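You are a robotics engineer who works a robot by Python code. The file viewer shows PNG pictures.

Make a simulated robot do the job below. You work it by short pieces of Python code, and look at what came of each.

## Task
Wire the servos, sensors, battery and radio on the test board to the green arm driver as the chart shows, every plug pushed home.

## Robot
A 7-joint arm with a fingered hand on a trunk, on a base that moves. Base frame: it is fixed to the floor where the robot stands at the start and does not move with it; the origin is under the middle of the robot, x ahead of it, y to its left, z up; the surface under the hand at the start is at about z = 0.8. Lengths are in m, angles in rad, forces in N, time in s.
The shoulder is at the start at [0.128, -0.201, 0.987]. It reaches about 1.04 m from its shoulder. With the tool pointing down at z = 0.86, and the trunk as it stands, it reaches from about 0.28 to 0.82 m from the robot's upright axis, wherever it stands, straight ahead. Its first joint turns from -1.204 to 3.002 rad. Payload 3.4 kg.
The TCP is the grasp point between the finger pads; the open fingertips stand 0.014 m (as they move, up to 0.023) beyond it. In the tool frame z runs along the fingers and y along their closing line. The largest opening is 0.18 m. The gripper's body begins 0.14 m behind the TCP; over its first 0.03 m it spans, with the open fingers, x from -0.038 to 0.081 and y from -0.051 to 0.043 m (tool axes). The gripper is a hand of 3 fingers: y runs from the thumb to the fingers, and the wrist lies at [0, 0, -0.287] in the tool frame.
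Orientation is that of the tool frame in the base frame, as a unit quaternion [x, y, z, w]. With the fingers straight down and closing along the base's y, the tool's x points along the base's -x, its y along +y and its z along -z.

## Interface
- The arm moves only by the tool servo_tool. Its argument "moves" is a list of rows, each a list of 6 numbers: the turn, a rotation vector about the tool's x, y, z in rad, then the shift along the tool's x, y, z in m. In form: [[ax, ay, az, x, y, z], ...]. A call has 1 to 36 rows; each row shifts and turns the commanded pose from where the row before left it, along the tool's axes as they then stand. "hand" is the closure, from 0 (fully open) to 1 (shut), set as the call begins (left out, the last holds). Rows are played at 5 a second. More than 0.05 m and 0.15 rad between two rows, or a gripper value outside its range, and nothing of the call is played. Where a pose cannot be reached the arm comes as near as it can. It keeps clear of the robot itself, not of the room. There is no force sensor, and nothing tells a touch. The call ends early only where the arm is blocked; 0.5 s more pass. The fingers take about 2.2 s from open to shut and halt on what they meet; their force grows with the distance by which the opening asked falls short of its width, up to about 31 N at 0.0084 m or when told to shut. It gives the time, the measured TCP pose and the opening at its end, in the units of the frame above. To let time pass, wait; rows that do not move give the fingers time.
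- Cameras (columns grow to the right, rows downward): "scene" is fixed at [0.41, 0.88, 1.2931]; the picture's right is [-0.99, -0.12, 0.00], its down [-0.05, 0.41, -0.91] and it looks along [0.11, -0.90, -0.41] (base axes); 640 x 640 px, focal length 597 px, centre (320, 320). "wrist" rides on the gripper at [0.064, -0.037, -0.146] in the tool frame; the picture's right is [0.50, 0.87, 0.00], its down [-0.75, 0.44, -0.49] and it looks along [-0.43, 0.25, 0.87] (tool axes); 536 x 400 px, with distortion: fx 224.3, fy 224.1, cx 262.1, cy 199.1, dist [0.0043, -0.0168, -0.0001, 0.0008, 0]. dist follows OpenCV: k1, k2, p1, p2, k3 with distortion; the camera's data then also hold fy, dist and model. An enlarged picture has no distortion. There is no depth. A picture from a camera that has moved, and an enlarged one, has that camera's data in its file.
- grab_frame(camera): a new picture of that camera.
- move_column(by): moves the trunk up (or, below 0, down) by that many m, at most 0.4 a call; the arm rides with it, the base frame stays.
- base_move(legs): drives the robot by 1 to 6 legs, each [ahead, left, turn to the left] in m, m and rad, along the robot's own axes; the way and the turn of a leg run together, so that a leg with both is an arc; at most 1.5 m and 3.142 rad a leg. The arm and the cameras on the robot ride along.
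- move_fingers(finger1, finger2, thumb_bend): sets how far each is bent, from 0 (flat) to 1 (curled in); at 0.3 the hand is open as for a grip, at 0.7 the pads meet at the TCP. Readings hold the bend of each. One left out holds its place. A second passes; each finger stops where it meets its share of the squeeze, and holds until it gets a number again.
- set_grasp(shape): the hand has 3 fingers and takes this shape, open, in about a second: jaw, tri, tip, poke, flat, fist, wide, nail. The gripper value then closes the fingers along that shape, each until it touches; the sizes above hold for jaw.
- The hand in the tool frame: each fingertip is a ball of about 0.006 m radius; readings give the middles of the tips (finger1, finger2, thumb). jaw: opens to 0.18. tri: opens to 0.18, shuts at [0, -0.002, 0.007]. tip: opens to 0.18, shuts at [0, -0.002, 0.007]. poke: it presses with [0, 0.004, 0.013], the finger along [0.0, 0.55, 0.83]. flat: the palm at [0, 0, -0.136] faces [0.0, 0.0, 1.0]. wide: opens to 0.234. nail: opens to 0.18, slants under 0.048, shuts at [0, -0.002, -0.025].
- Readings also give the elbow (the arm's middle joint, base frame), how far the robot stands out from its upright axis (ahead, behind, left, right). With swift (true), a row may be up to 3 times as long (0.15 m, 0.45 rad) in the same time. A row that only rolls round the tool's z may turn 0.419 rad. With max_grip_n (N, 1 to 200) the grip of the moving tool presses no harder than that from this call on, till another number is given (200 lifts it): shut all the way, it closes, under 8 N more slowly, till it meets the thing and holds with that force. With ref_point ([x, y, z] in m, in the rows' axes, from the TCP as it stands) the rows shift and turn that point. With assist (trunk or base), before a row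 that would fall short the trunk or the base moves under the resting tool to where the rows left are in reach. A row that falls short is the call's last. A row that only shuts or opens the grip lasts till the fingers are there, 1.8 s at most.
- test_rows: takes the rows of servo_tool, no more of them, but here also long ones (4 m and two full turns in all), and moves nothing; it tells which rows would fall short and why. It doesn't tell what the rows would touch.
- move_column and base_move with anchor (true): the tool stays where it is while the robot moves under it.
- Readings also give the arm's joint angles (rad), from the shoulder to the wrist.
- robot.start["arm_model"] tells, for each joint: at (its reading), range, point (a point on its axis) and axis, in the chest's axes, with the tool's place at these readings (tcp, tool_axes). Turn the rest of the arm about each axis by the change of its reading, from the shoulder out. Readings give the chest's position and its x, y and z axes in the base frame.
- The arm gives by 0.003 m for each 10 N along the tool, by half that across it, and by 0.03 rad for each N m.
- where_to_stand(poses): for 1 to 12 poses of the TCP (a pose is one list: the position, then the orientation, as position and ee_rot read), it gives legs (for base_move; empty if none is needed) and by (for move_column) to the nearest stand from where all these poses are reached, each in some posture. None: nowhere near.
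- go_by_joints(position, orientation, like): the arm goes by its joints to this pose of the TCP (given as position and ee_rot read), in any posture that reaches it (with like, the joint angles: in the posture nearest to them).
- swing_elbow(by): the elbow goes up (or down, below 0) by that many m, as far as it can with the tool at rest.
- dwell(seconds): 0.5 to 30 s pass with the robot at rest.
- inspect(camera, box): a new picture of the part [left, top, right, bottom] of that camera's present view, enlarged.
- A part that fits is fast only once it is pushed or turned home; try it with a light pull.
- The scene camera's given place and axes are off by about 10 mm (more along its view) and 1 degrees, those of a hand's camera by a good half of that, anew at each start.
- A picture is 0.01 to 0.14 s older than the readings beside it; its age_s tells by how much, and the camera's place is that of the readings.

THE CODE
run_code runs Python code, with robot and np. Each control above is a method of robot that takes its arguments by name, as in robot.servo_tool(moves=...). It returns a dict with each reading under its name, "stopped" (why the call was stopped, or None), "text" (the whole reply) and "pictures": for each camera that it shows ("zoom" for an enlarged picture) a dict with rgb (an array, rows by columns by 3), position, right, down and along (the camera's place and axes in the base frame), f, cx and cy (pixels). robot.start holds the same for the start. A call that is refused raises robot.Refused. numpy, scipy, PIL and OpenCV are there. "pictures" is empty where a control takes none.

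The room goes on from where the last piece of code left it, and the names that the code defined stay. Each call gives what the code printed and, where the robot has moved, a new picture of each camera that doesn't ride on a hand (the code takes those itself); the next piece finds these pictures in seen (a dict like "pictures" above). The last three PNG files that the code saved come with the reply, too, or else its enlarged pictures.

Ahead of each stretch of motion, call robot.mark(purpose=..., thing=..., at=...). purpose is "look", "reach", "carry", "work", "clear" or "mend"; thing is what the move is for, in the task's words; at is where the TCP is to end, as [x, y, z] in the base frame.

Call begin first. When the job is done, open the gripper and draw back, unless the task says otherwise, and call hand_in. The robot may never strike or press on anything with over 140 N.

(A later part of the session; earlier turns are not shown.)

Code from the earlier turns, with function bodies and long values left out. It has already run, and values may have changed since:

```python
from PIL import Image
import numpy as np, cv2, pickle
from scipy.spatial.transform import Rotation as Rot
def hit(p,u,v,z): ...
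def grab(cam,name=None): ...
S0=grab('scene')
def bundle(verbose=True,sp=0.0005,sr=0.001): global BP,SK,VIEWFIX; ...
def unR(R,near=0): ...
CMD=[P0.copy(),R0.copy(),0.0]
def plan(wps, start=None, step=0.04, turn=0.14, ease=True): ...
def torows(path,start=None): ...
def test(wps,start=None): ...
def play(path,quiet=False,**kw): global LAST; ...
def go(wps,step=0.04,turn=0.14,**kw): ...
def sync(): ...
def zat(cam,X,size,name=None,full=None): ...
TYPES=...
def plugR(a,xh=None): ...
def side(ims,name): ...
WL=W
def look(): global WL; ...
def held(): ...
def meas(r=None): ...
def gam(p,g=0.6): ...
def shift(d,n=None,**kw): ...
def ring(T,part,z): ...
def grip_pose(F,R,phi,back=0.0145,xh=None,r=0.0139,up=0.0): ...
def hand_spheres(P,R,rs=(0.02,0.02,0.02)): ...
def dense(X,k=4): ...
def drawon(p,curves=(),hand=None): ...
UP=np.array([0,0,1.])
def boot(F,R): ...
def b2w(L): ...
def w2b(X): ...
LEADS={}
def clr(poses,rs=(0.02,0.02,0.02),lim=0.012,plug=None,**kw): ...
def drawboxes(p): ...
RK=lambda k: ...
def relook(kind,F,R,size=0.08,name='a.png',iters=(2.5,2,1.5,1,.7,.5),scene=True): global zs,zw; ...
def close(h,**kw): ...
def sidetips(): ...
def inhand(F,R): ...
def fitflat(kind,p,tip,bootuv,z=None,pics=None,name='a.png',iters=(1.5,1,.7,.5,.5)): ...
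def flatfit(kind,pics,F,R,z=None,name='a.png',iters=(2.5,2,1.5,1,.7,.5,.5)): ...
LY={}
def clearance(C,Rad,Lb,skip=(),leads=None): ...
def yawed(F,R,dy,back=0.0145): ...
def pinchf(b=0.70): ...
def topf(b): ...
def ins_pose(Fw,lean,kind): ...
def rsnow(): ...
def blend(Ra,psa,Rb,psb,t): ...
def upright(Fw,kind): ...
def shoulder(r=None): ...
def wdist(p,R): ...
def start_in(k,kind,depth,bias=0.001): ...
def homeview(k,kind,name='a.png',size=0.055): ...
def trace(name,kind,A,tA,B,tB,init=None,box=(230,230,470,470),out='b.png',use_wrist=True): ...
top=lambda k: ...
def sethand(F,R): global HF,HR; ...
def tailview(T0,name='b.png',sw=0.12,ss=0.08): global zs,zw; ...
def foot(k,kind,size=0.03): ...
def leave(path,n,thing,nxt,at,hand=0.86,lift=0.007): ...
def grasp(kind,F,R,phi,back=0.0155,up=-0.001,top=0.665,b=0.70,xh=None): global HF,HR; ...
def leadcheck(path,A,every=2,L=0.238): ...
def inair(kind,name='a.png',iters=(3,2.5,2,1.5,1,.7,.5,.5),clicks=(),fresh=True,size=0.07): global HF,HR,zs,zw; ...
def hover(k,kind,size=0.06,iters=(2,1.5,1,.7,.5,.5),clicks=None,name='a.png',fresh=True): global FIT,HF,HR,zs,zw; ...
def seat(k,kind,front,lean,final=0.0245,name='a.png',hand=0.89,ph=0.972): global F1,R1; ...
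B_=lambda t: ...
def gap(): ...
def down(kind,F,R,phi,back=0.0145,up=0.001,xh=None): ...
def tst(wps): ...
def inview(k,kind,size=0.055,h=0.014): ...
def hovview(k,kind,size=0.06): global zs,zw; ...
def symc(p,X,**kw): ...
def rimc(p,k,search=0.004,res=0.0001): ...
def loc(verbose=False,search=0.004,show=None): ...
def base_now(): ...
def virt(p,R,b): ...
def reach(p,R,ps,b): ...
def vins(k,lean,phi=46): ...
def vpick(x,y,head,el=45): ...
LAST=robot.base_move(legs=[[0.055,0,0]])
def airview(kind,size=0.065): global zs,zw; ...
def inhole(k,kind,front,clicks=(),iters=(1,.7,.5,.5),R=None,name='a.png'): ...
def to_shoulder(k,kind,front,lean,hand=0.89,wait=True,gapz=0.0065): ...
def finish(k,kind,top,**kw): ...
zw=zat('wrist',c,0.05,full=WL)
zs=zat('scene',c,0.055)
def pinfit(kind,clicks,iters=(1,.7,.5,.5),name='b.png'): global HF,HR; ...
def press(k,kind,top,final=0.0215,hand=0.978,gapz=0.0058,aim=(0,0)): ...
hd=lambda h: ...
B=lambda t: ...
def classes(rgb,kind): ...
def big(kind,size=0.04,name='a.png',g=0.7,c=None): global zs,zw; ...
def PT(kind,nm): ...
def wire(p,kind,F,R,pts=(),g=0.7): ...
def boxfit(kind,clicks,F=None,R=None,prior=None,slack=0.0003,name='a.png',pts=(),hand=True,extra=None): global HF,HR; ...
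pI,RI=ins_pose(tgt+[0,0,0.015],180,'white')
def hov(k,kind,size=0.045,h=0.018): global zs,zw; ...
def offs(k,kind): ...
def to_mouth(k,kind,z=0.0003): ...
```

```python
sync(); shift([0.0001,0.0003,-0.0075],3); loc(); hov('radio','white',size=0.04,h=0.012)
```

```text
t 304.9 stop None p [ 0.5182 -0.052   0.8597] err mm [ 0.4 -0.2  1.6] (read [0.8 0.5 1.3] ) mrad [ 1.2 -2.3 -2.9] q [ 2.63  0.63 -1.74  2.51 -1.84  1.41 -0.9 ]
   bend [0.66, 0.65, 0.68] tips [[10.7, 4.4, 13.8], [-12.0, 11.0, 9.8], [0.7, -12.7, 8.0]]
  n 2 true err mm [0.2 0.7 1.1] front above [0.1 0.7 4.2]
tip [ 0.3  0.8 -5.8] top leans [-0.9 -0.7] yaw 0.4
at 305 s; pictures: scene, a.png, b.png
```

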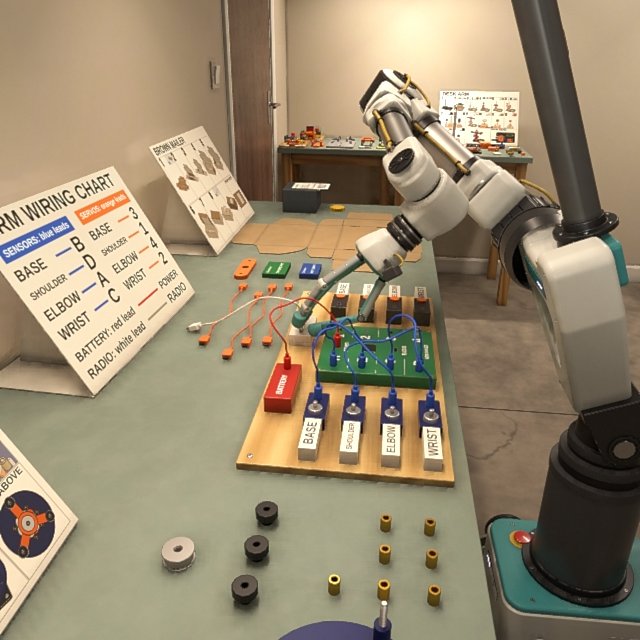

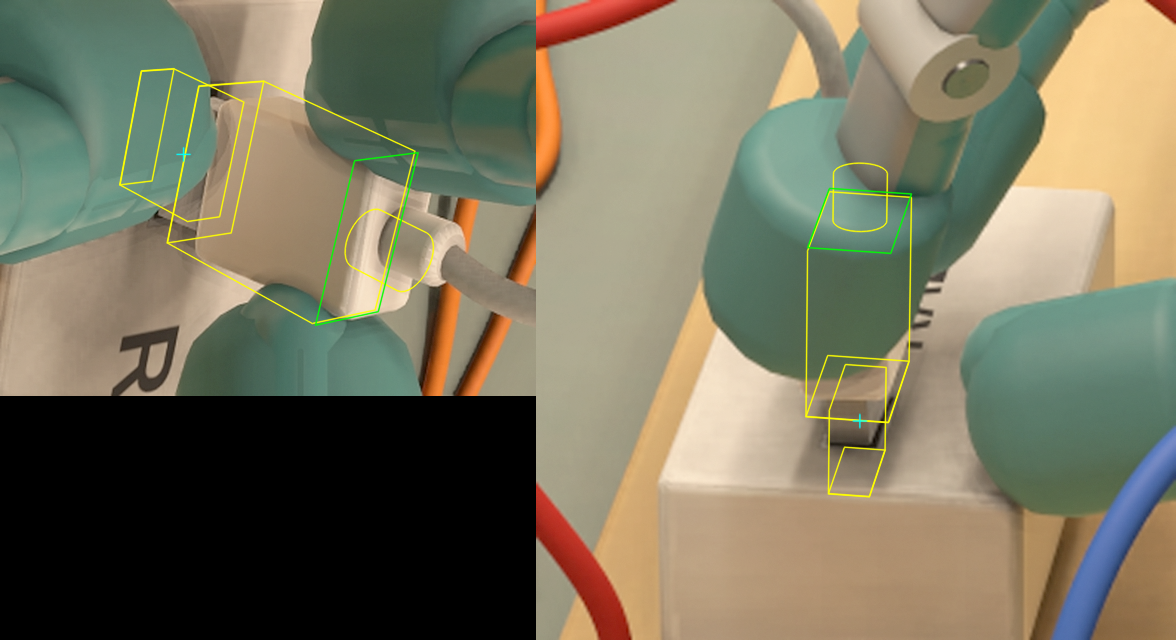

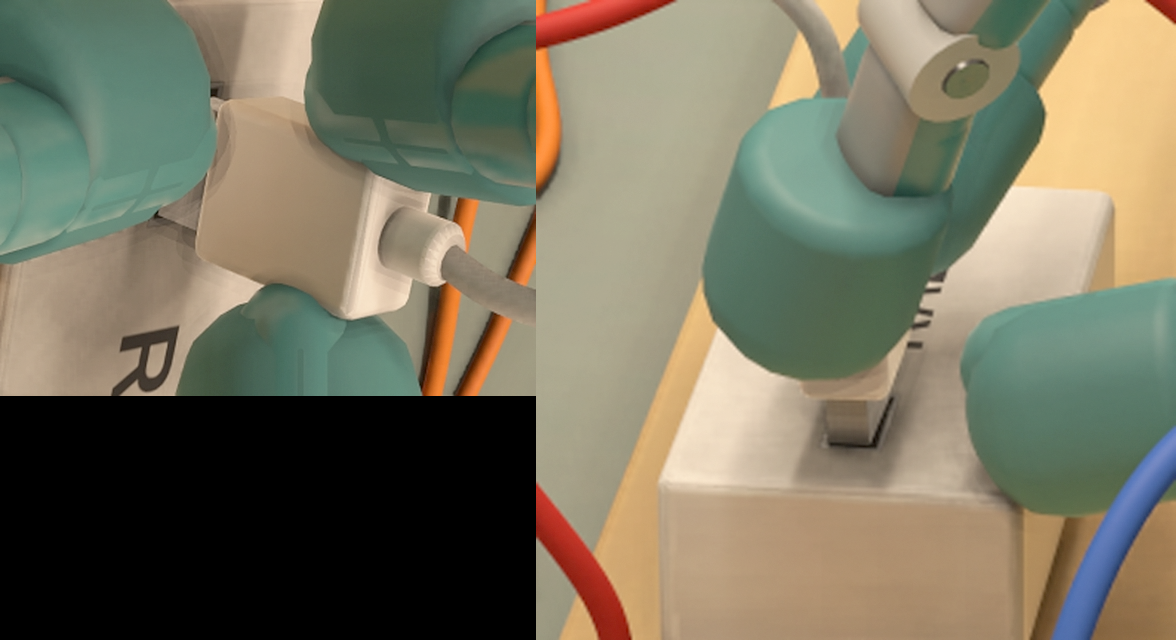

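```python
robot.mark(purpose='work',thing='press white plug home in the radio',at=(SK['radio']+[0,0,0.03]).tolist())
to_shoulder('radio','white',0.0063,179,hand=0.865); loc()
def stand(k,kind,front,lean=180,size=0.045):
    global zw,zs
    c=SK[k]+[0,0,0.016]; zw=zat('wrist',c,size*1.25,full=WL); zs=zat('scene',c,size*1.25)
    s=-1 if lean==180 else 1; R=plugR([0,0,-1],[-s*np.sin(BP[2]),s*np.cos(BP[2]),0]); F=SK[k]+[0,0,front]
    side([wire(p,kind,F,R,[SK[k]]) for p in (zw,zs)],'a.png'); side([gam(p,0.7)['rgb'] for p in (zw,zs)],'b.png'); return F,R
F1,R1=stand('radio','white',0.0063)
```

```text
t 307.7 stop None p [ 0.5333 -0.0548  0.8744] err mm [ 1.  -0.6  0.2] (read [0.4 0.8 0.1] ) mrad [3.  0.3 2.6] q [ 2.5   0.6  -1.78  1.82 -1.11  1.57 -1.96]
   bend [0.64, 0.65, 0.65] tips [[16.1, 9.1, 6.4], [-16.7, 8.4, 7.0], [0.1, -19.4, 8.4]]
  n 6 true err mm [-0.3  0.2 -0.8] front above [-2.9 -5.8 14.7]
at 308 s; pictures: scene, a.png, b.png
```

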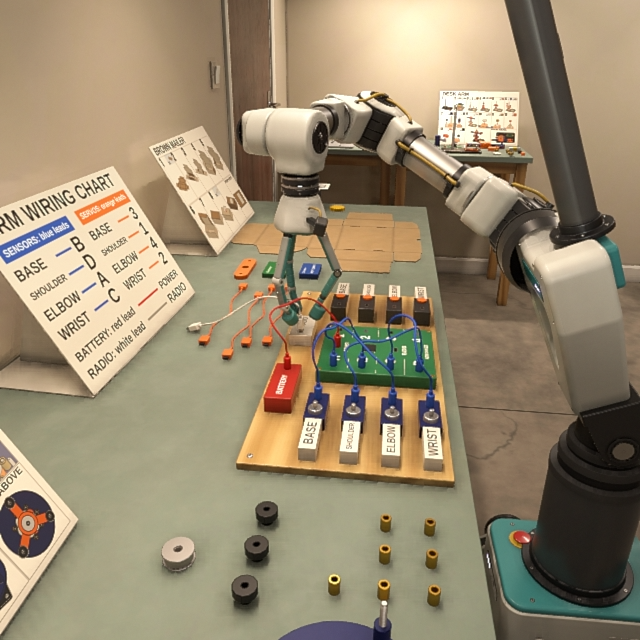

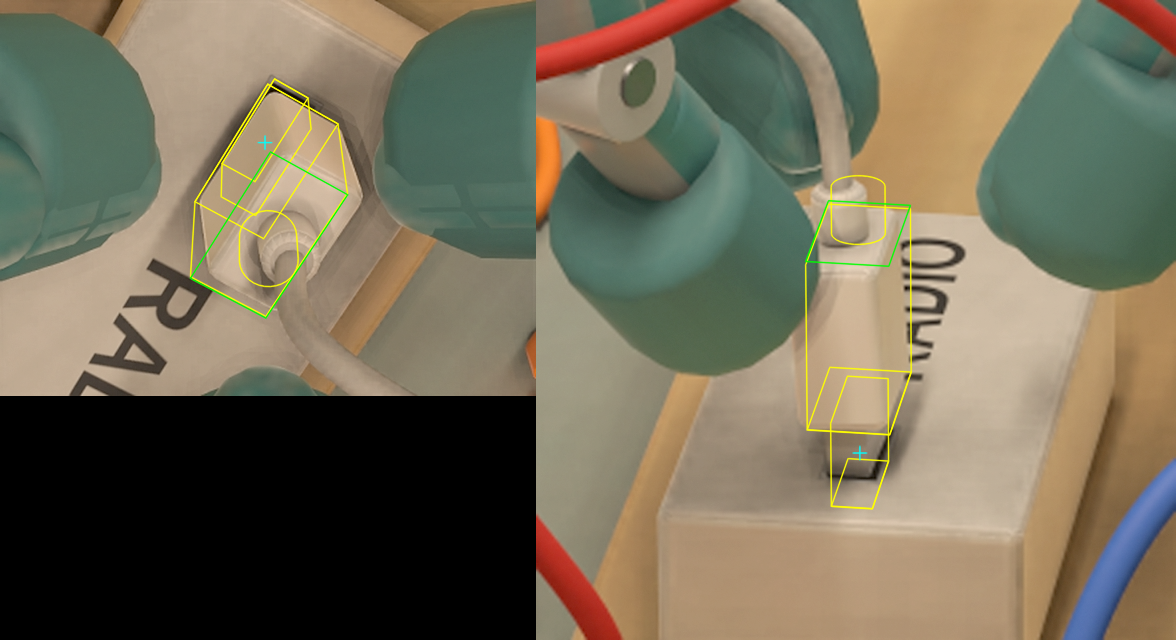

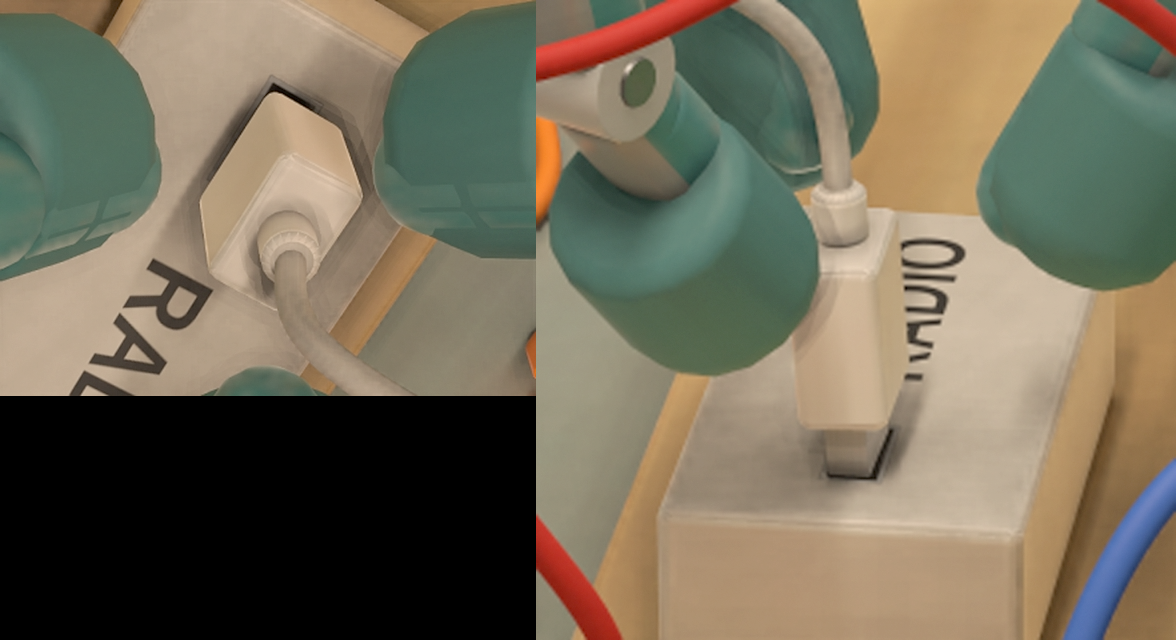

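```python
finish('radio','white',SK['radio']+[0.0015,0.0005,0.0266],final=0.0225,hand=0.978,aim=(-0.0008,0),gapz=0.0062)
```

```text
t 310.9 stop None p [ 0.5332 -0.0544  0.8678] err mm [ 1.7 -0.2 10.9] (read [2.4 0.1 9.9] ) mrad [  2.2 -12.   -3. ] q [ 2.49  0.61 -1.78  1.83 -1.13  1.56 -1.95]
   bend [0.69, 0.69, 0.69] tips [[7.2, 3.5, 6.4], [-7.8, 4.3, 6.5], [-0.4, -8.8, 7.8]]
  n 5 true err mm [ 1.1  0.3 10.3] front above [-2.2 -5.6  8.5]
tcp over socket [ 0.3  0.3 32.8]
at 311 s; pictures: scene, a.png, c.png
```

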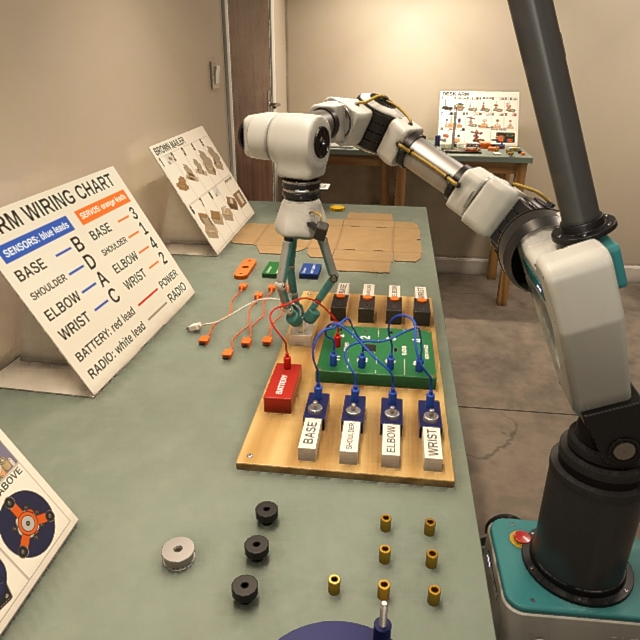

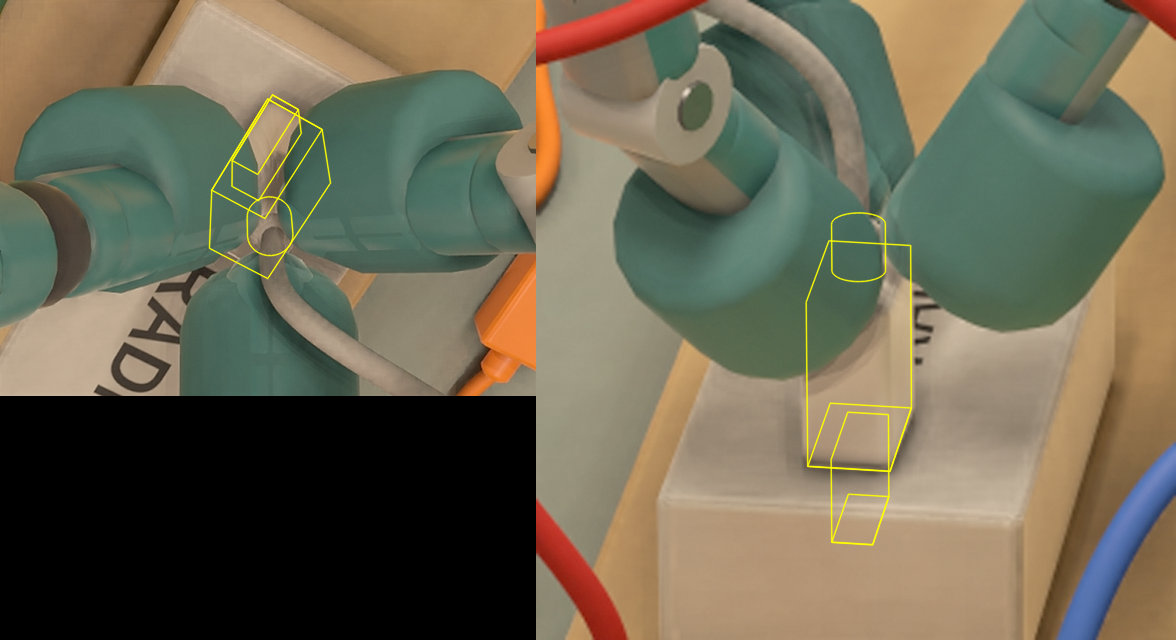

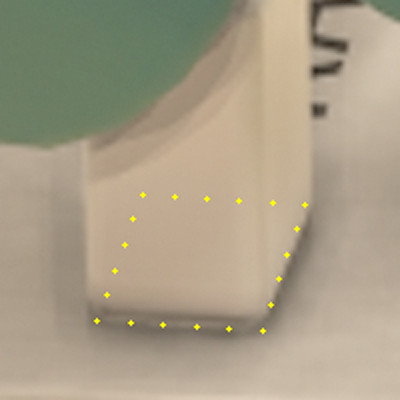

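```python
T0=hit(S0,195,327,0.809); tailview(T0,'b.png',sw=0.06,ss=0.05); Image.fromarray(WL['rgb']).resize((1072,800),Image.BICUBIC).save('c.png')
```

```text
at 311 s; pictures: b.png, c.png
```

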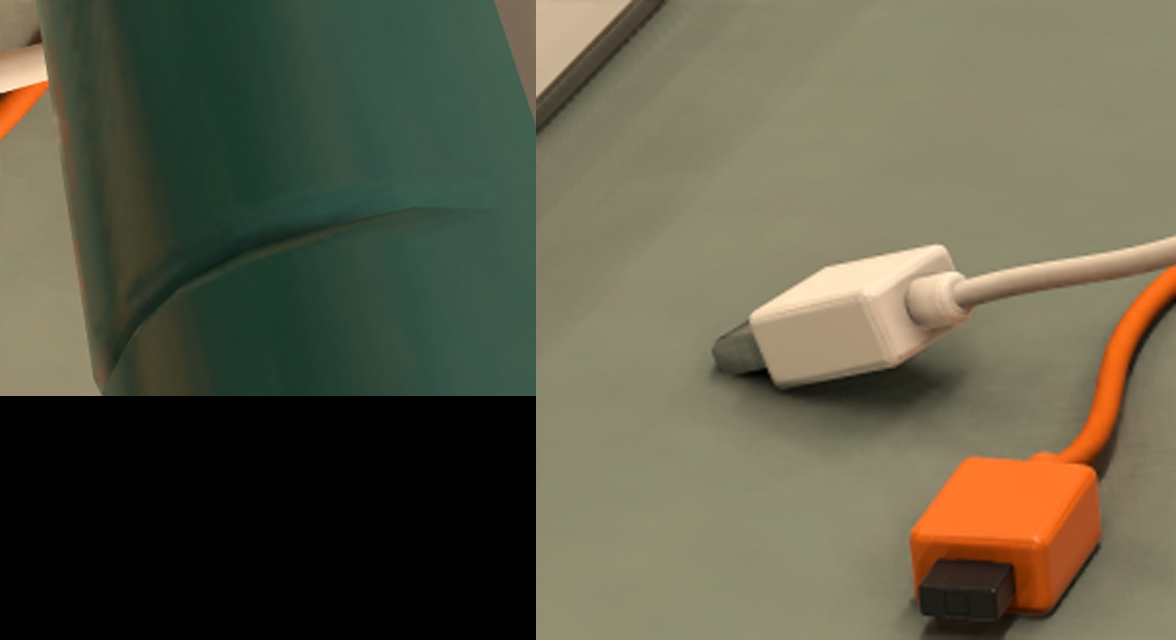

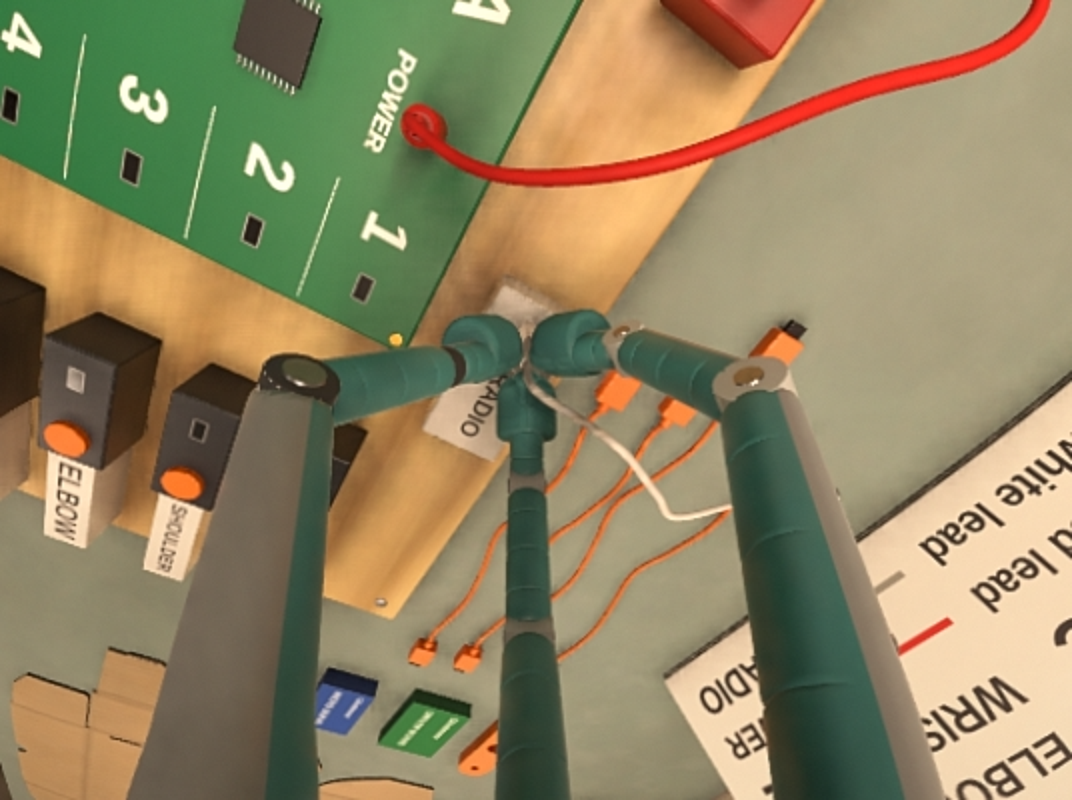

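```python
def ontable(kind,z=0.8002):
    T=TYPES[kind]; Q=np.r_[ring(T,'b',0)*[0.97,0.93,1],ring(T,'n',T['nl'])*[1,0.5 if kind=='white' else 1,1]]
    return lambda F,R:np.array([((F+Q@R.T)[:,2].min()-z)/0.0002])
def aR(h,p): h=np.radians(h);p=np.radians(p); return plugR([np.cos(h)*np.cos(p),np.sin(h)*np.cos(p),-np.sin(p)])
F2,R2=boxfit('white',[('s','ft2',(216,317)),('s','fb2',(243,387)),('s','rt2',(330,293)),('s','rb2',(361,365)),('s','rt1',(406,246)),('s','ft1',(290,268)),('s','B',(424,294)),('s','nm2',(179,360))],F=T0+[0.008,-0.003,-0.004],R=aR(-25,20),prior=ontable('white'),hand=False)
pG,RG=grip_pose(F2,R2,38,back=0.0155,r=0.0145,xh=-R2[:,0]); psG=np.degrees(unR(RG,1)[1]); print(pG,psG,clr([(pG,RG)],rs=(0.021,0.021,0.021),lim=0.03))
init=[np.array([0.475,-0.012,0.905]),np.array([0.52,0.005,0.94]),np.array([0.545,0.06,0.915])]
trace('red','red',top('POWER'),UP,top('batt'),UP,init=init,box=(240,260,380,400),out='b.png'); print(LEADS['red'][::3].round(3))
```

```text
res mm [0.7 0.2 0.5 0.4 0.8 0.5 0.2 0.4] off [ 0. -0. -0.] F [ 0.7458 -0.1057  0.8052] head -21.8 pitch 22.0 x [ 0.356  0.934 -0.039]
[ 0.7352 -0.101   0.8207] 69.75142391587359 {'table': (2.5, 'f1.0', 0), 'o4n': (10.4, 'f1.1', 0)}
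[[ 0.465 -0.003  0.86 ]
 [ 0.47  -0.002  0.888]
 [ 0.491 -0.001  0.909]
 [ 0.51   0.013  0.926]
 [ 0.531  0.033  0.93 ]
 [ 0.552  0.053  0.926]
 [ 0.565  0.067  0.906]
 [ 0.547  0.069  0.884]
 [ 0.536  0.086  0.864]]
at 311 s; pictures: a.png, b.png
```

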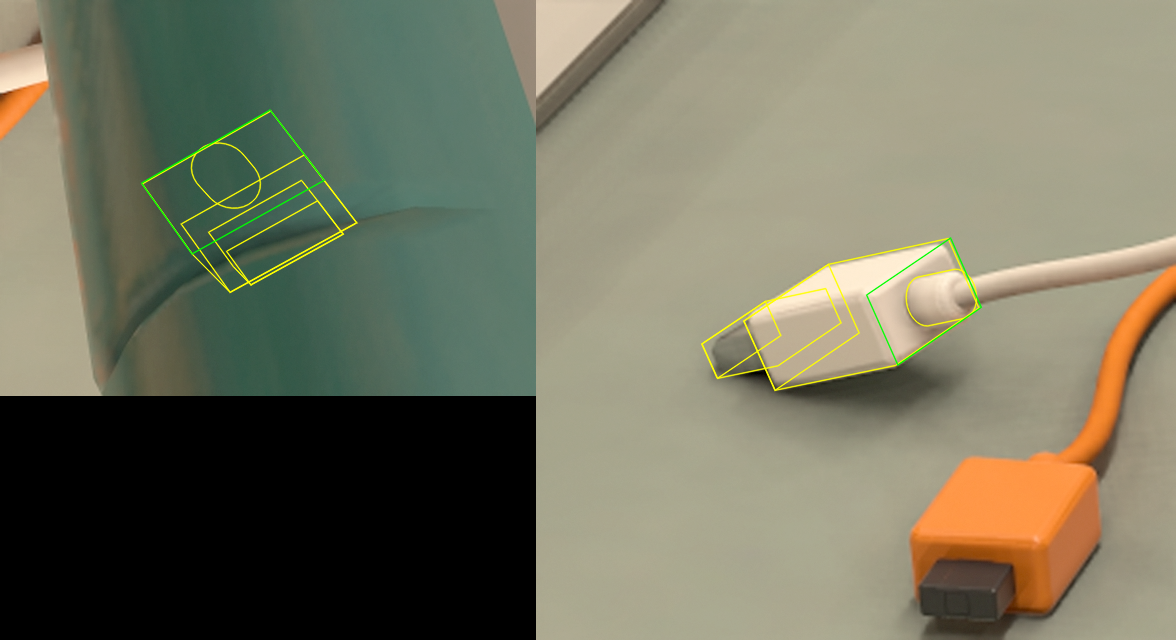

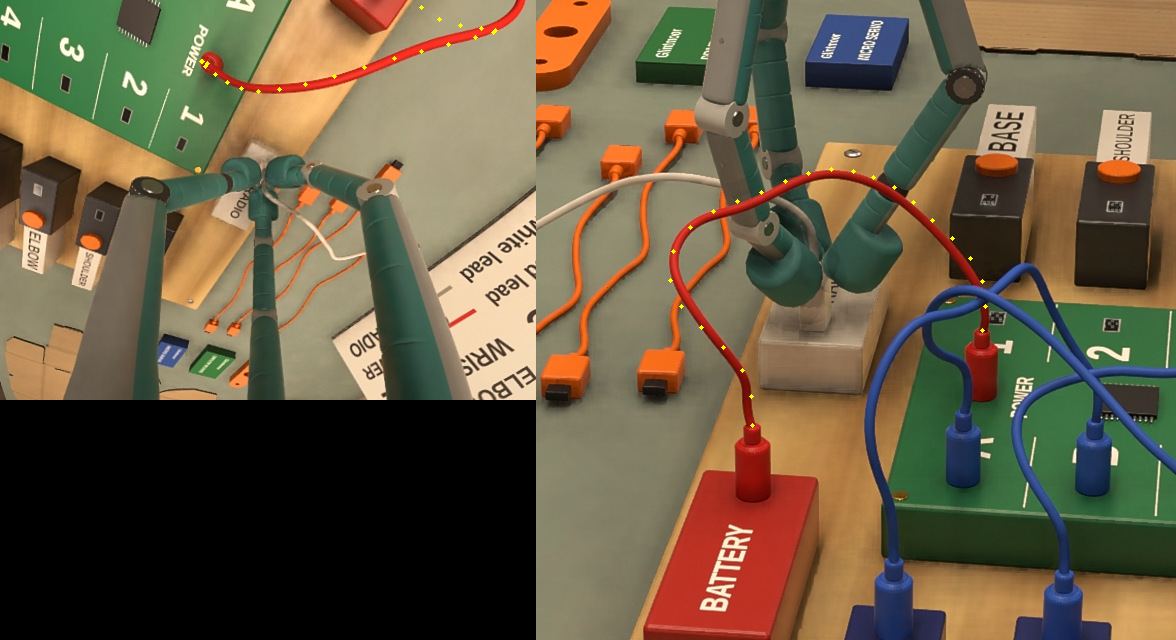

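```python
import inspect as _I
look(); Image.fromarray(cv2.resize(S0['rgb'],(1100,1100),interpolation=cv2.INTER_CUBIC)).save('a.png'); Image.fromarray(cv2.resize(WL['rgb'],(1072,800),interpolation=cv2.INTER_CUBIC)).save('b.png')
print(meas()); print({k:np.round(v,4).tolist() for k,v in SK.items()}); print(TYPES); print(F2,R2,pG,RG)
print({k:(np.round(v,4).tolist() if hasattr(v,'shape') else v) for k,v in LY.items()})
```

```text
(array([ 0.5325, -0.0539,  0.8672]), array([[ 0.0162,  0.9998,  0.0095],
       [ 0.9998, -0.0163,  0.0092],
       [ 0.0093,  0.0093, -0.9999]]))
{'1': [0.464, -0.0665, 0.8344], '2': [0.42, -0.0655, 0.8344], '3': [0.376, -0.0644, 0.8344], '4': [0.332, -0.0634, 0.8344], 'A': [0.467, 0.0614, 0.8344], 'B': [0.423, 0.0625, 0.8344], 'C': [0.379, 0.0635, 0.8344], 'D': [0.3351, 0.0646, 0.8344], 'POWER': [0.4655, -0.0025, 0.8344], 'RADIO': [0.3695, -0.0003, 0.8344], 'sBASE': [0.4737, -0.1628, 0.8424], 'nBASE': [0.4813, 0.1571, 0.8324], 'sSH': [0.4217, -0.1615, 0.8424], 'nSH': [0.4293, 0.1584, 0.8324], 'sEL': [0.3697, -0.1603, 0.8424], 'nEL': [0.3773, 0.1596, 0.8324], 'sWR': [0.3177, -0.1591, 0.8424], 'nWR': [0.3253, 0.1608, 0.8324], 'batt': [0.5356, 0.0858, 0.8384], 'radio': [0.5323, -0.0542, 0.8344]}
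{'blue': {'round': True, 'w': 0.012, 't': 0.012, 'L': 0.02, 'nw': 0.0035, 'nt': 0.0035, 'nl': 0.014}, 'red': {'round': True, 'w': 0.012, 't': 0.012, 'L': 0.02, 'nw': 0.0055, 'nt': 0.0055, 'nl': 0.01}, 'orange': {'round': False, 'w': 0.016, 't': 0.009, 'L': 0.02, 'nw': 0.009, 'nt': 0.004, 'nl': 0.008}, 'white': {'round': False, 'w': 0.016, 't': 0.009, 'L': 0.02, 'nw': 0.012, 'nt': 0.0045, 'nl': 0.01}}
[ 0.7458 -0.1057  0.8052] [[ 0.3557  0.3628  0.8613]
 [ 0.9338 -0.0991 -0.3439]
 [-0.0394  0.9266 -0.374 ]] [ 0.7352 -0.101   0.8207] [[-0.3557 -0.8162  0.4554]
 [-0.9338  0.2898 -0.21  ]
 [ 0.0394 -0.4999 -0.8652]]
{'o1n': ('orange', array([ 0.594 , -0.056 ,  0.8048]), array([[-1.,  0.,  0.],
       [ 0., -0.,  1.],
       [ 0.,  1.,  0.]])), 'o2n': ('orange', array([ 0.6305, -0.048 ,  0.8048]), array([[-1.,  0.,  0.],
       [ 0., -0.,  1.],
       [ 0.,  1.,  0.]])), 'o3n': ('orange', array([0.654 , 0.    , 0.8048]), array([[-1.,  0.,  0.],
       [ 0., -0.,  1.],
       [ 0.,  1.,  0.]])), 'o4n': ('orange', array([ 0.7067, -0.047 ,  0.8048]), array([[-1.,  0.,  0.],
       [ 0., -0.,  1.],
       [ 0.,  1.,  0.]]))}
at 311 s; pictures: a.png, b.png
```

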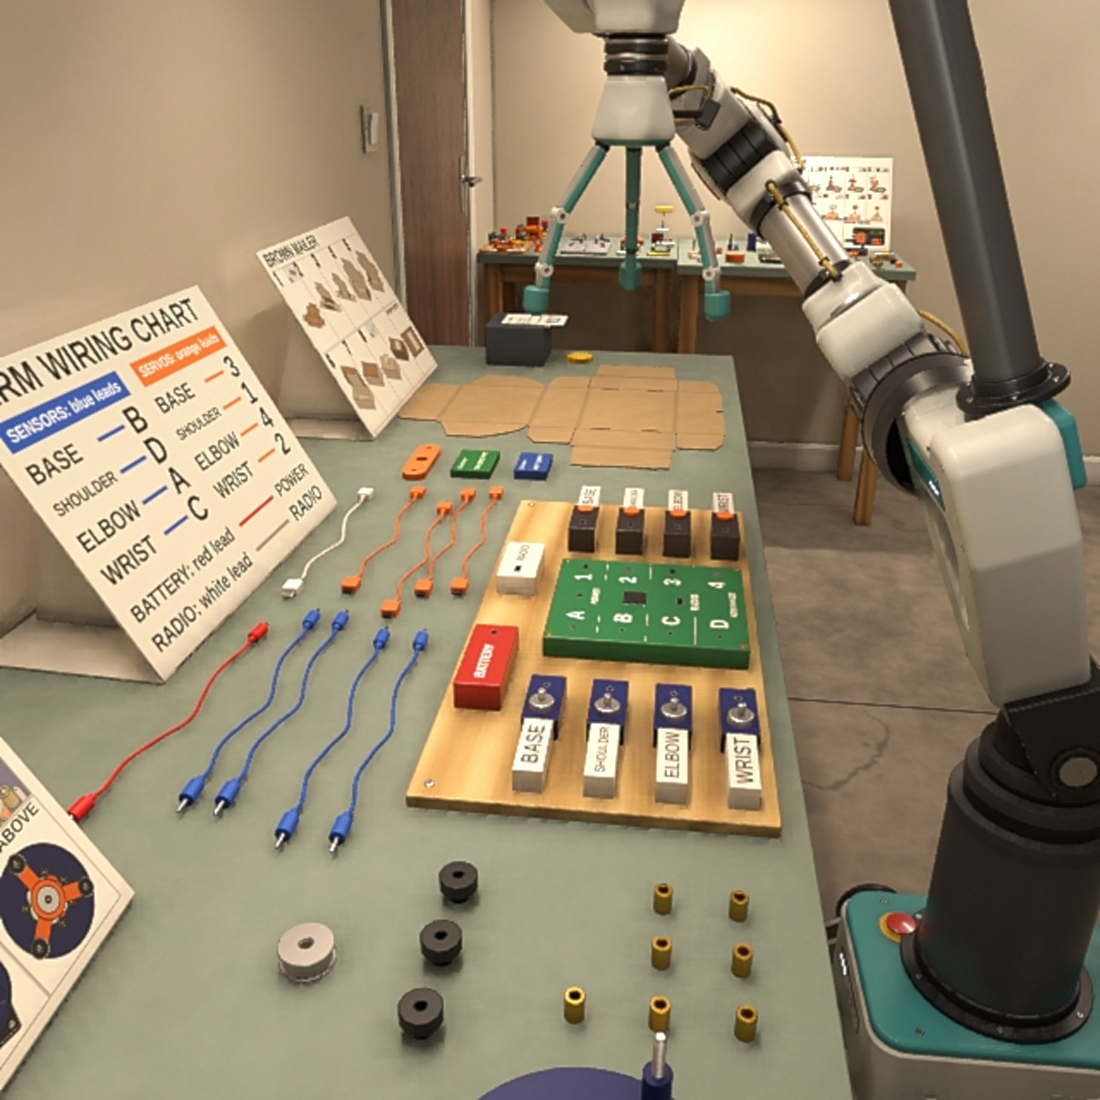

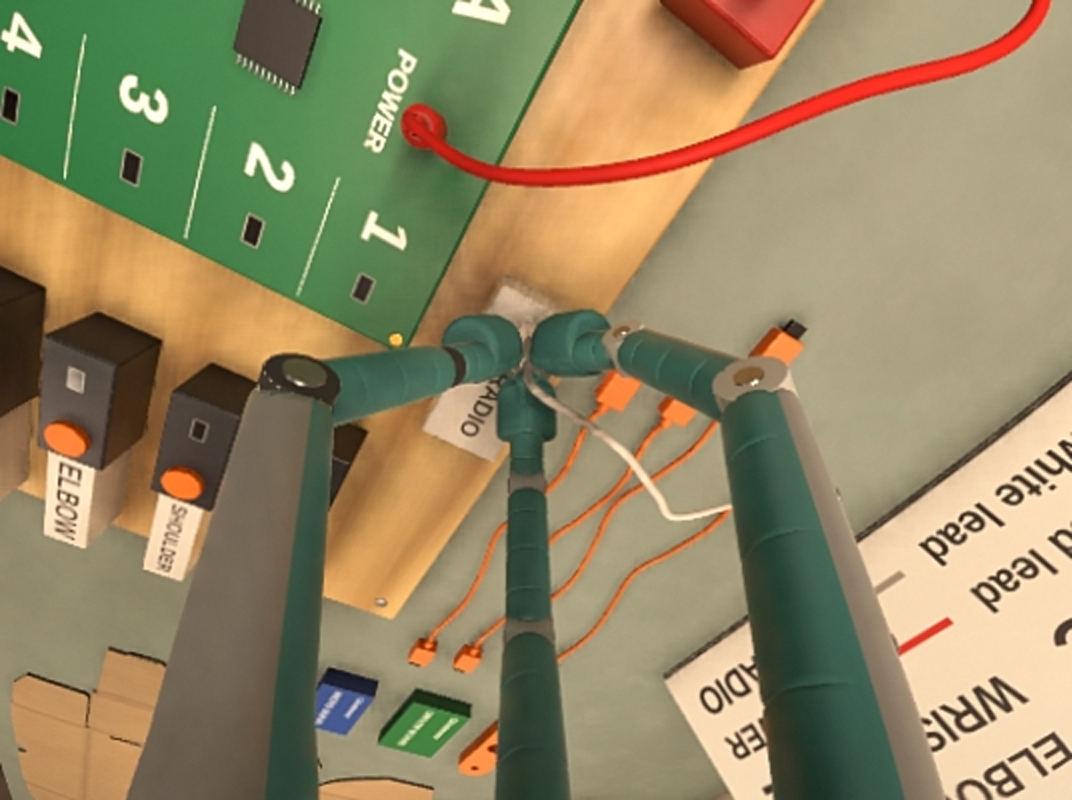

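```python
S=grab('scene'); Image.fromarray(cv2.resize(S['rgb'],(1100,1100),interpolation=cv2.INTER_CUBIC)).save('a.png')
z=zat('scene',np.array([0.6,-0.1,0.85]),0.45); Image.fromarray(z['rgb']).save('b.png')
print(LEADS.keys())
```

```text
dict_keys(['b1', 'b2', 'b3', 'b4', 'red'])
at 311 s; pictures: a.png, b.png
```

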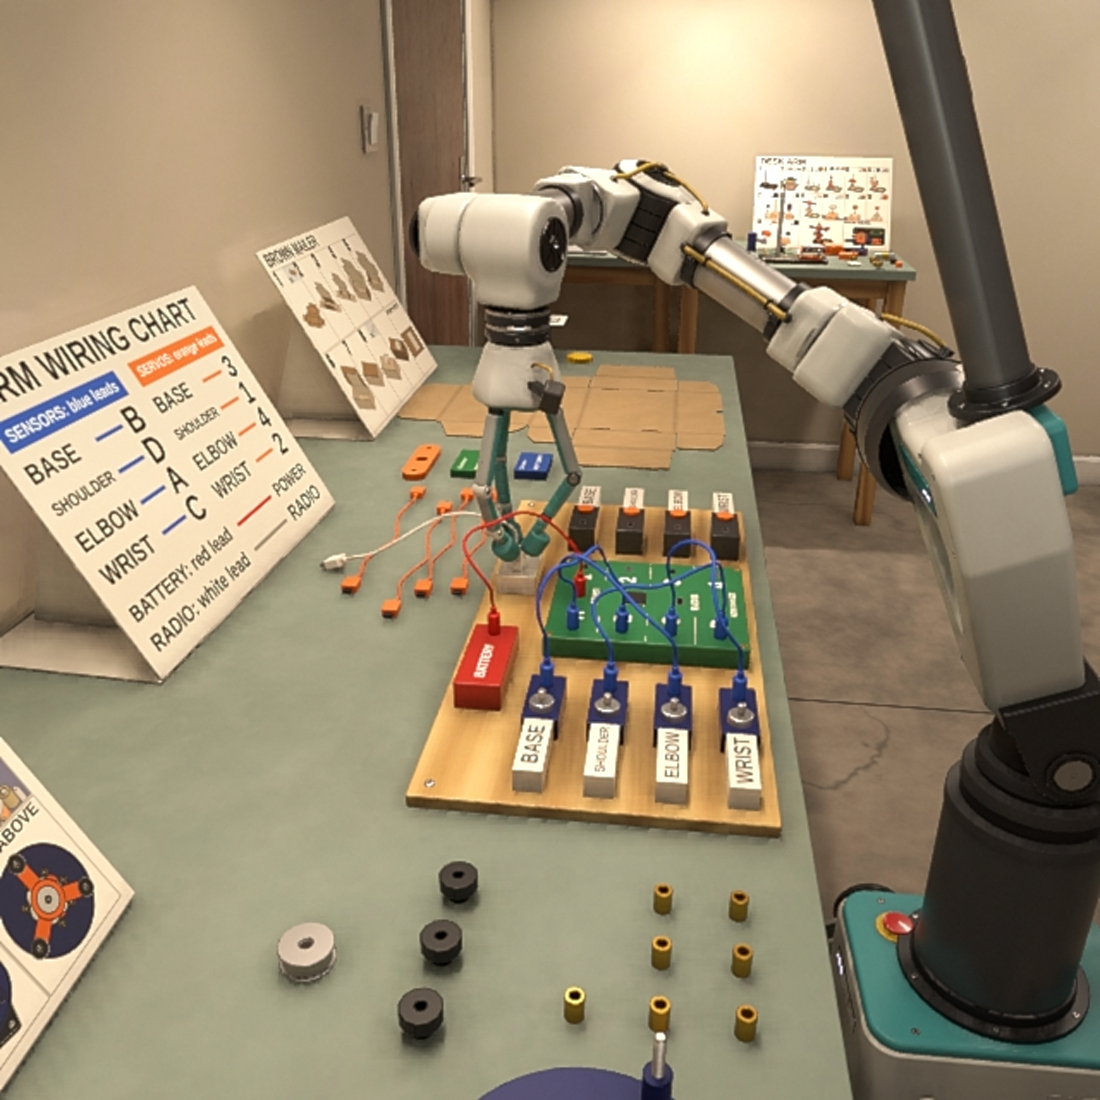

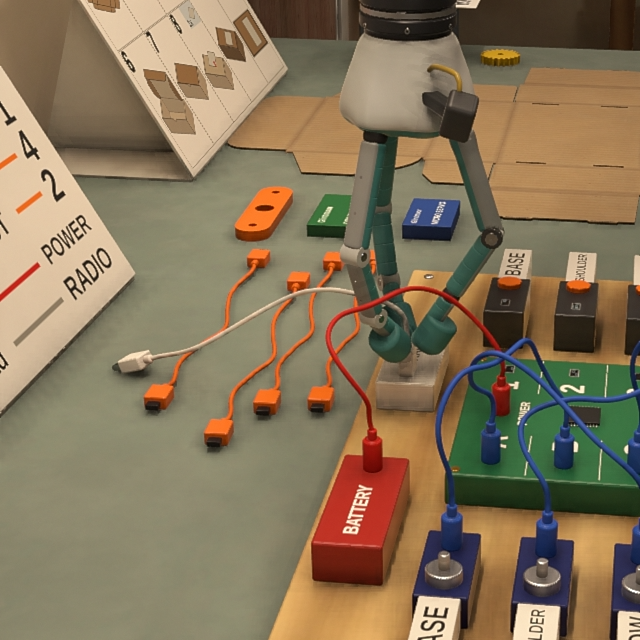

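```python
c=meas()[0]; Rv=CMD[1].copy(); ps0=CMD[2]
psG=np.degrees(unR(RG,np.radians(70))[1]); print(psG)
Rm,pm=blend(Rv,ps0,RG,np.radians(psG),0.55)
wps=[(c+[0,0,0.03],Rv,np.degrees(ps0)),(c+[0.005,-0.003,0.085],Rv,np.degrees(ps0)),(np.array([0.63,-0.085,0.975]),Rm,pm),(pG+[-0.012,0.003,0.075],RG,psG)]
st=(c+[0,0,0.005],Rv,ps0)
path=plan(wps,start=st,step=0.03,turn=0.2)
print(len(path),test(wps)); 
d=[(np.linalg.norm(r[:3]),np.linalg.norm(r[3:]),np.hypot(r[0],r[1])) for r in np.array(torows(path,st))]; print(np.round(np.max(d,0),3))
path=plan(wps,start=st,step=0.03); print(len(path),clr(path,rs=(0.03,0.03,0.03),skip=('radio',)))
print([np.round(p[0],3).tolist() for p in path[:6]])
```

```text
69.75142391587359
22 (10, 'every row is in reach')
[0.194 0.029 0.029]
29 {}
[[0.533, -0.054, 0.887], [0.533, -0.054, 0.917], [0.536, -0.056, 0.947], [0.548, -0.061, 0.961], [0.556, -0.064, 0.964], [0.562, -0.067, 0.967]]
at 311 s; pictures: scene
```

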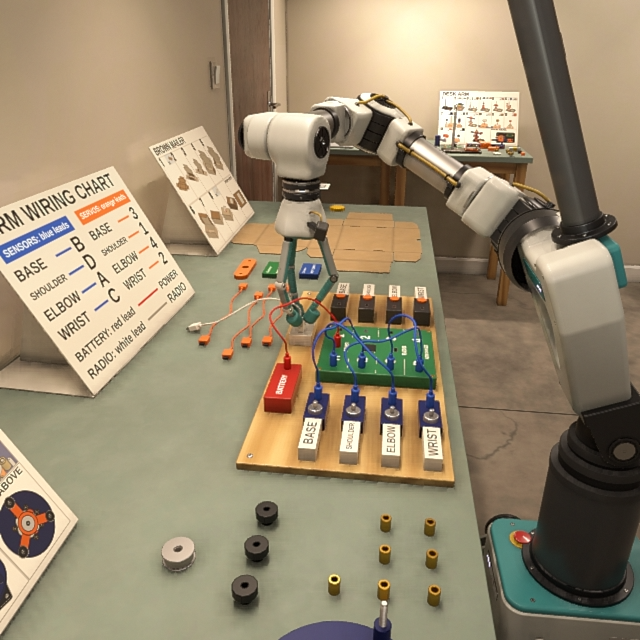

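```python
tgt=SK['RADIO']
leave(path,3,'white lead (radio end)','white lead, free plug',pG,hand=0.845,lift=0.015)
tailview(F2,'a.png'); Image.fromarray(foot('radio','white')).save('b.png')
```

```text
t 318.1 stop None p [ 0.7239 -0.0983  0.8958] err mm [ 0.7 -0.4  0.1] (read [ 3.  -0.8  1.2] ) mrad [-4.1 -0.4 -9.6] q [ 2.64  0.44 -2.03  1.61 -1.49  1.4   1.42]
   bend [0.64, 0.64, 0.64] tips [[17.9, 9.7, 8.9], [-18.7, 10.6, 7.2], [-0.7, -20.4, 8.3]]
no landmarks
  n 0 true err mm [ 0.7 -0.4  0.1] front above [369.7 -98.4  41.5]
at 318 s; pictures: scene, a.png, b.png
```

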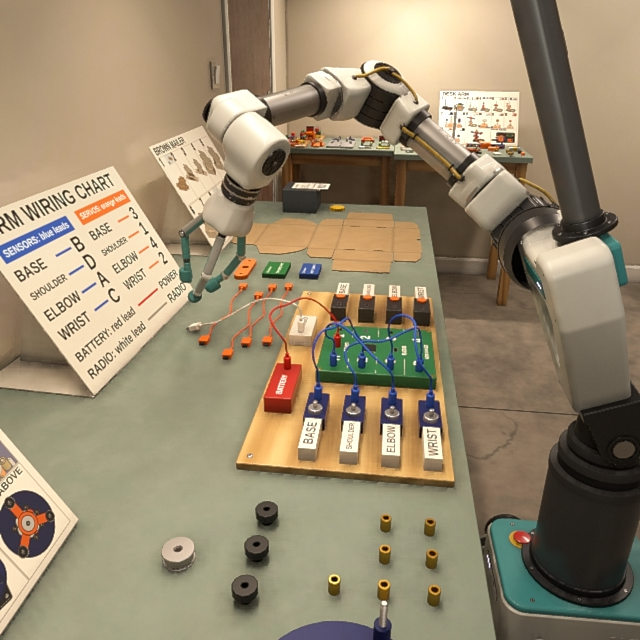

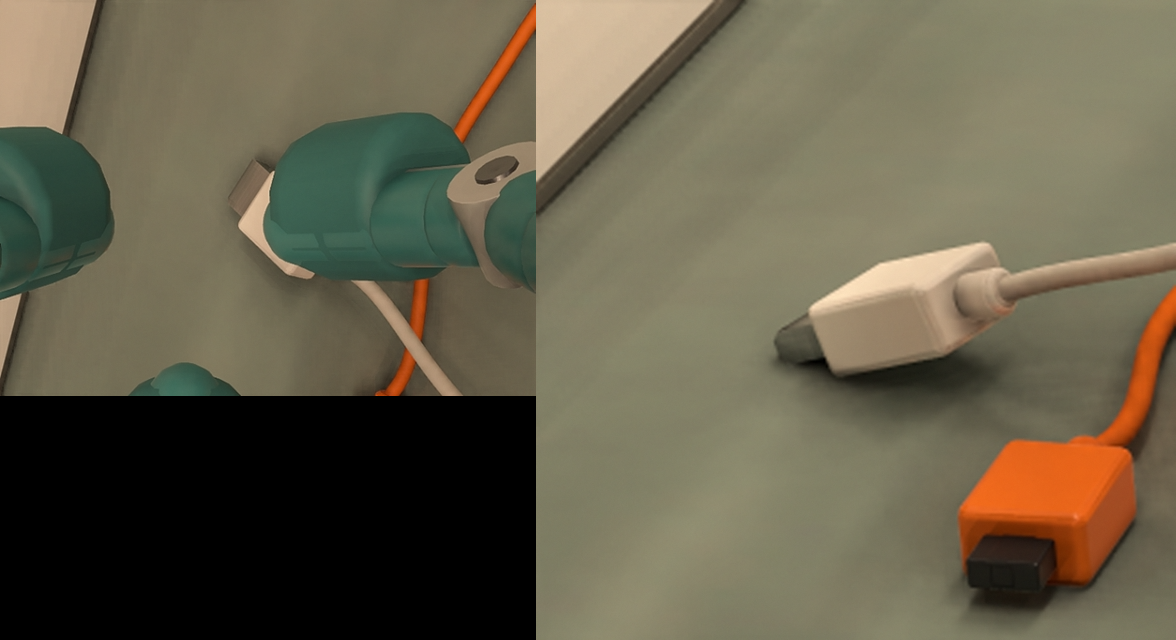

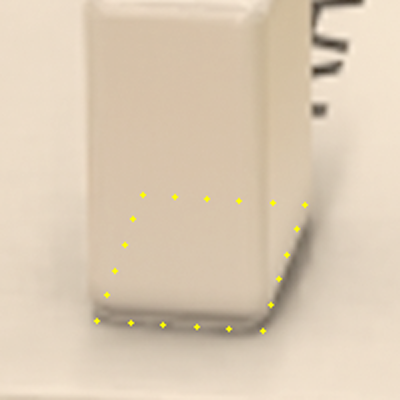

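```python
b=LAST['robot x, y, heading']; print(b)
goal=np.array([-0.11,-0.30]); th=0.4-b[2]
d=Rot.from_rotvec([0,0,-b[2]]).as_matrix()[:2,:2]@(goal-b[:2])
A=np.array([[np.sin(th),-(1-np.cos(th))],[1-np.cos(th),np.sin(th)]])/th; leg=np.linalg.solve(A,d); print(leg,th)
robot.mark(purpose='reach',thing='white lead, free plug',at=CMD[0].tolist())
LAST=robot.base_move(legs=[[float(leg[0]),float(leg[1]),float(th)]],anchor=True); print(LAST['text'])
look(); print(meas()[0],CMD[0]); sync(); tailview(F2,'a.png')
```

```text
[0.0037, 0.0017, -0.003]
[-0.1721 -0.2752] 0.403
clock: 325.2
position: [0.7248, -0.103, 0.8956]
ee_rot: [-0.548, 0.796, -0.225, 0.128]
finger_gap: 0.0264
shape: jaw
bend: [0.64, 0.64, 0.64]
fingertips: [[0.0179, 0.0097, 0.0089], [-0.0187, 0.0106, 0.0072], [-0.0007, -0.0204, 0.0083]]
joint angles: [2.471, 0.208, -2.101, 0.937, -1.45, 1.506, 1.367]
elbow: [0.4168, -0.3523, 1.1622]
trunk travel left (down, up): [-0.098, 0.445]
robot x, y, heading: [-0.1102, -0.2991, 0.392]
stands out: [0.877, 0.284, 0.262, 0.343]
chest position: [-0.0042, -0.2578, 0.9915]
chest axes: [[0.8566, 0.3553, -0.3741], [-0.382, 0.9242, 0.0029], [0.3467, 0.1404, 0.9274]]
[ 0.7218 -0.1027  0.8963] [ 0.7232 -0.098   0.8957]
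at 325 s; pictures: scene, a.png
```

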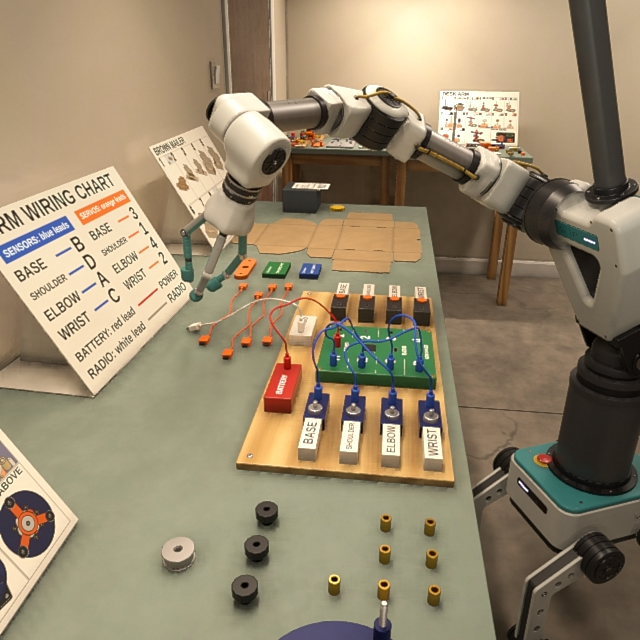

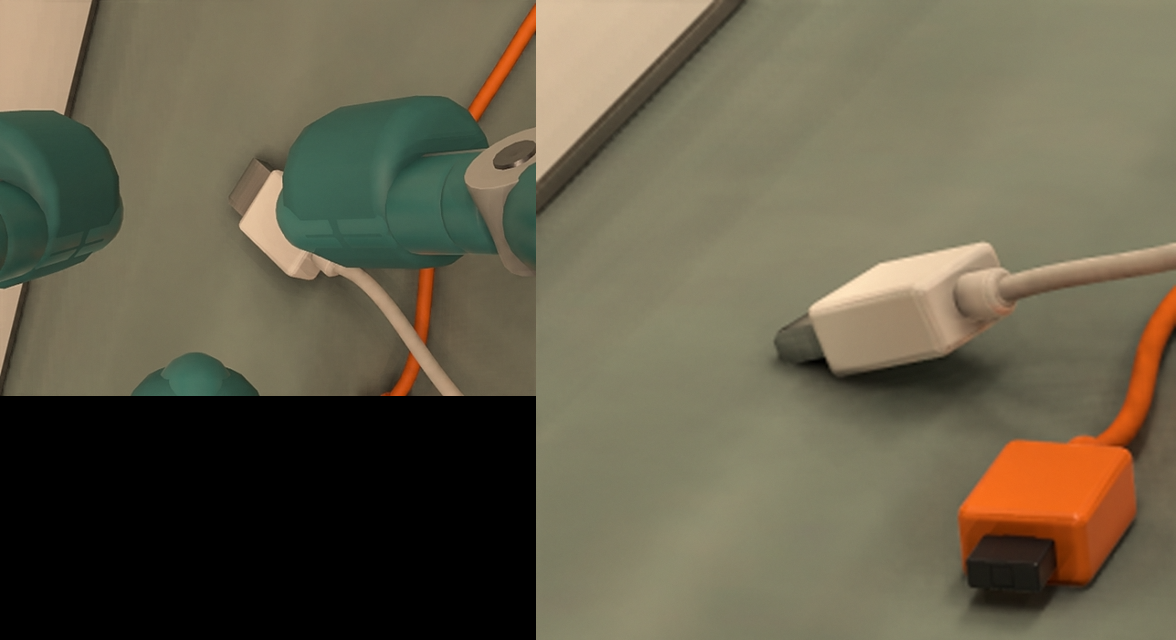

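```python
wps=[(pG+[0,0,0.022],RG,psG)]; print(test(wps+[(pG,RG,psG)]))
robot.mark(purpose='reach',thing='white lead, free plug',at=pG.tolist())
go(wps,step=0.02); loc()
zw=zat('wrist',F2-0.006*R2[:,2],0.06,full=WL); zs=zat('scene',F2-0.006*R2[:,2],0.06)
side([wire(p,'white',F2,R2) for p in (zw,zs)],'a.png'); side([gam(p,0.8)['rgb'] for p in (zw,zs)],'b.png')
```

```text
(1, 'every row is in reach')
t 327.1 stop None p [ 0.7356 -0.1005  0.8434] err mm [0.4 0.5 0.7] (read [1.4 0.5 3.4] ) mrad [ 2.9 -1.9 -2. ] q [ 2.4   0.21 -2.12  0.96 -1.49  1.43  1.4 ]
   bend [0.64, 0.64, 0.64] tips [[17.9, 9.7, 8.9], [-18.7, 10.6, 7.2], [-0.7, -20.4, 8.3]]
no landmarks
  n 0 true err mm [0.4 0.5 0.7] front above [ 381.4 -100.3  -10.9]
at 327 s; pictures: scene, a.png, b.png
```

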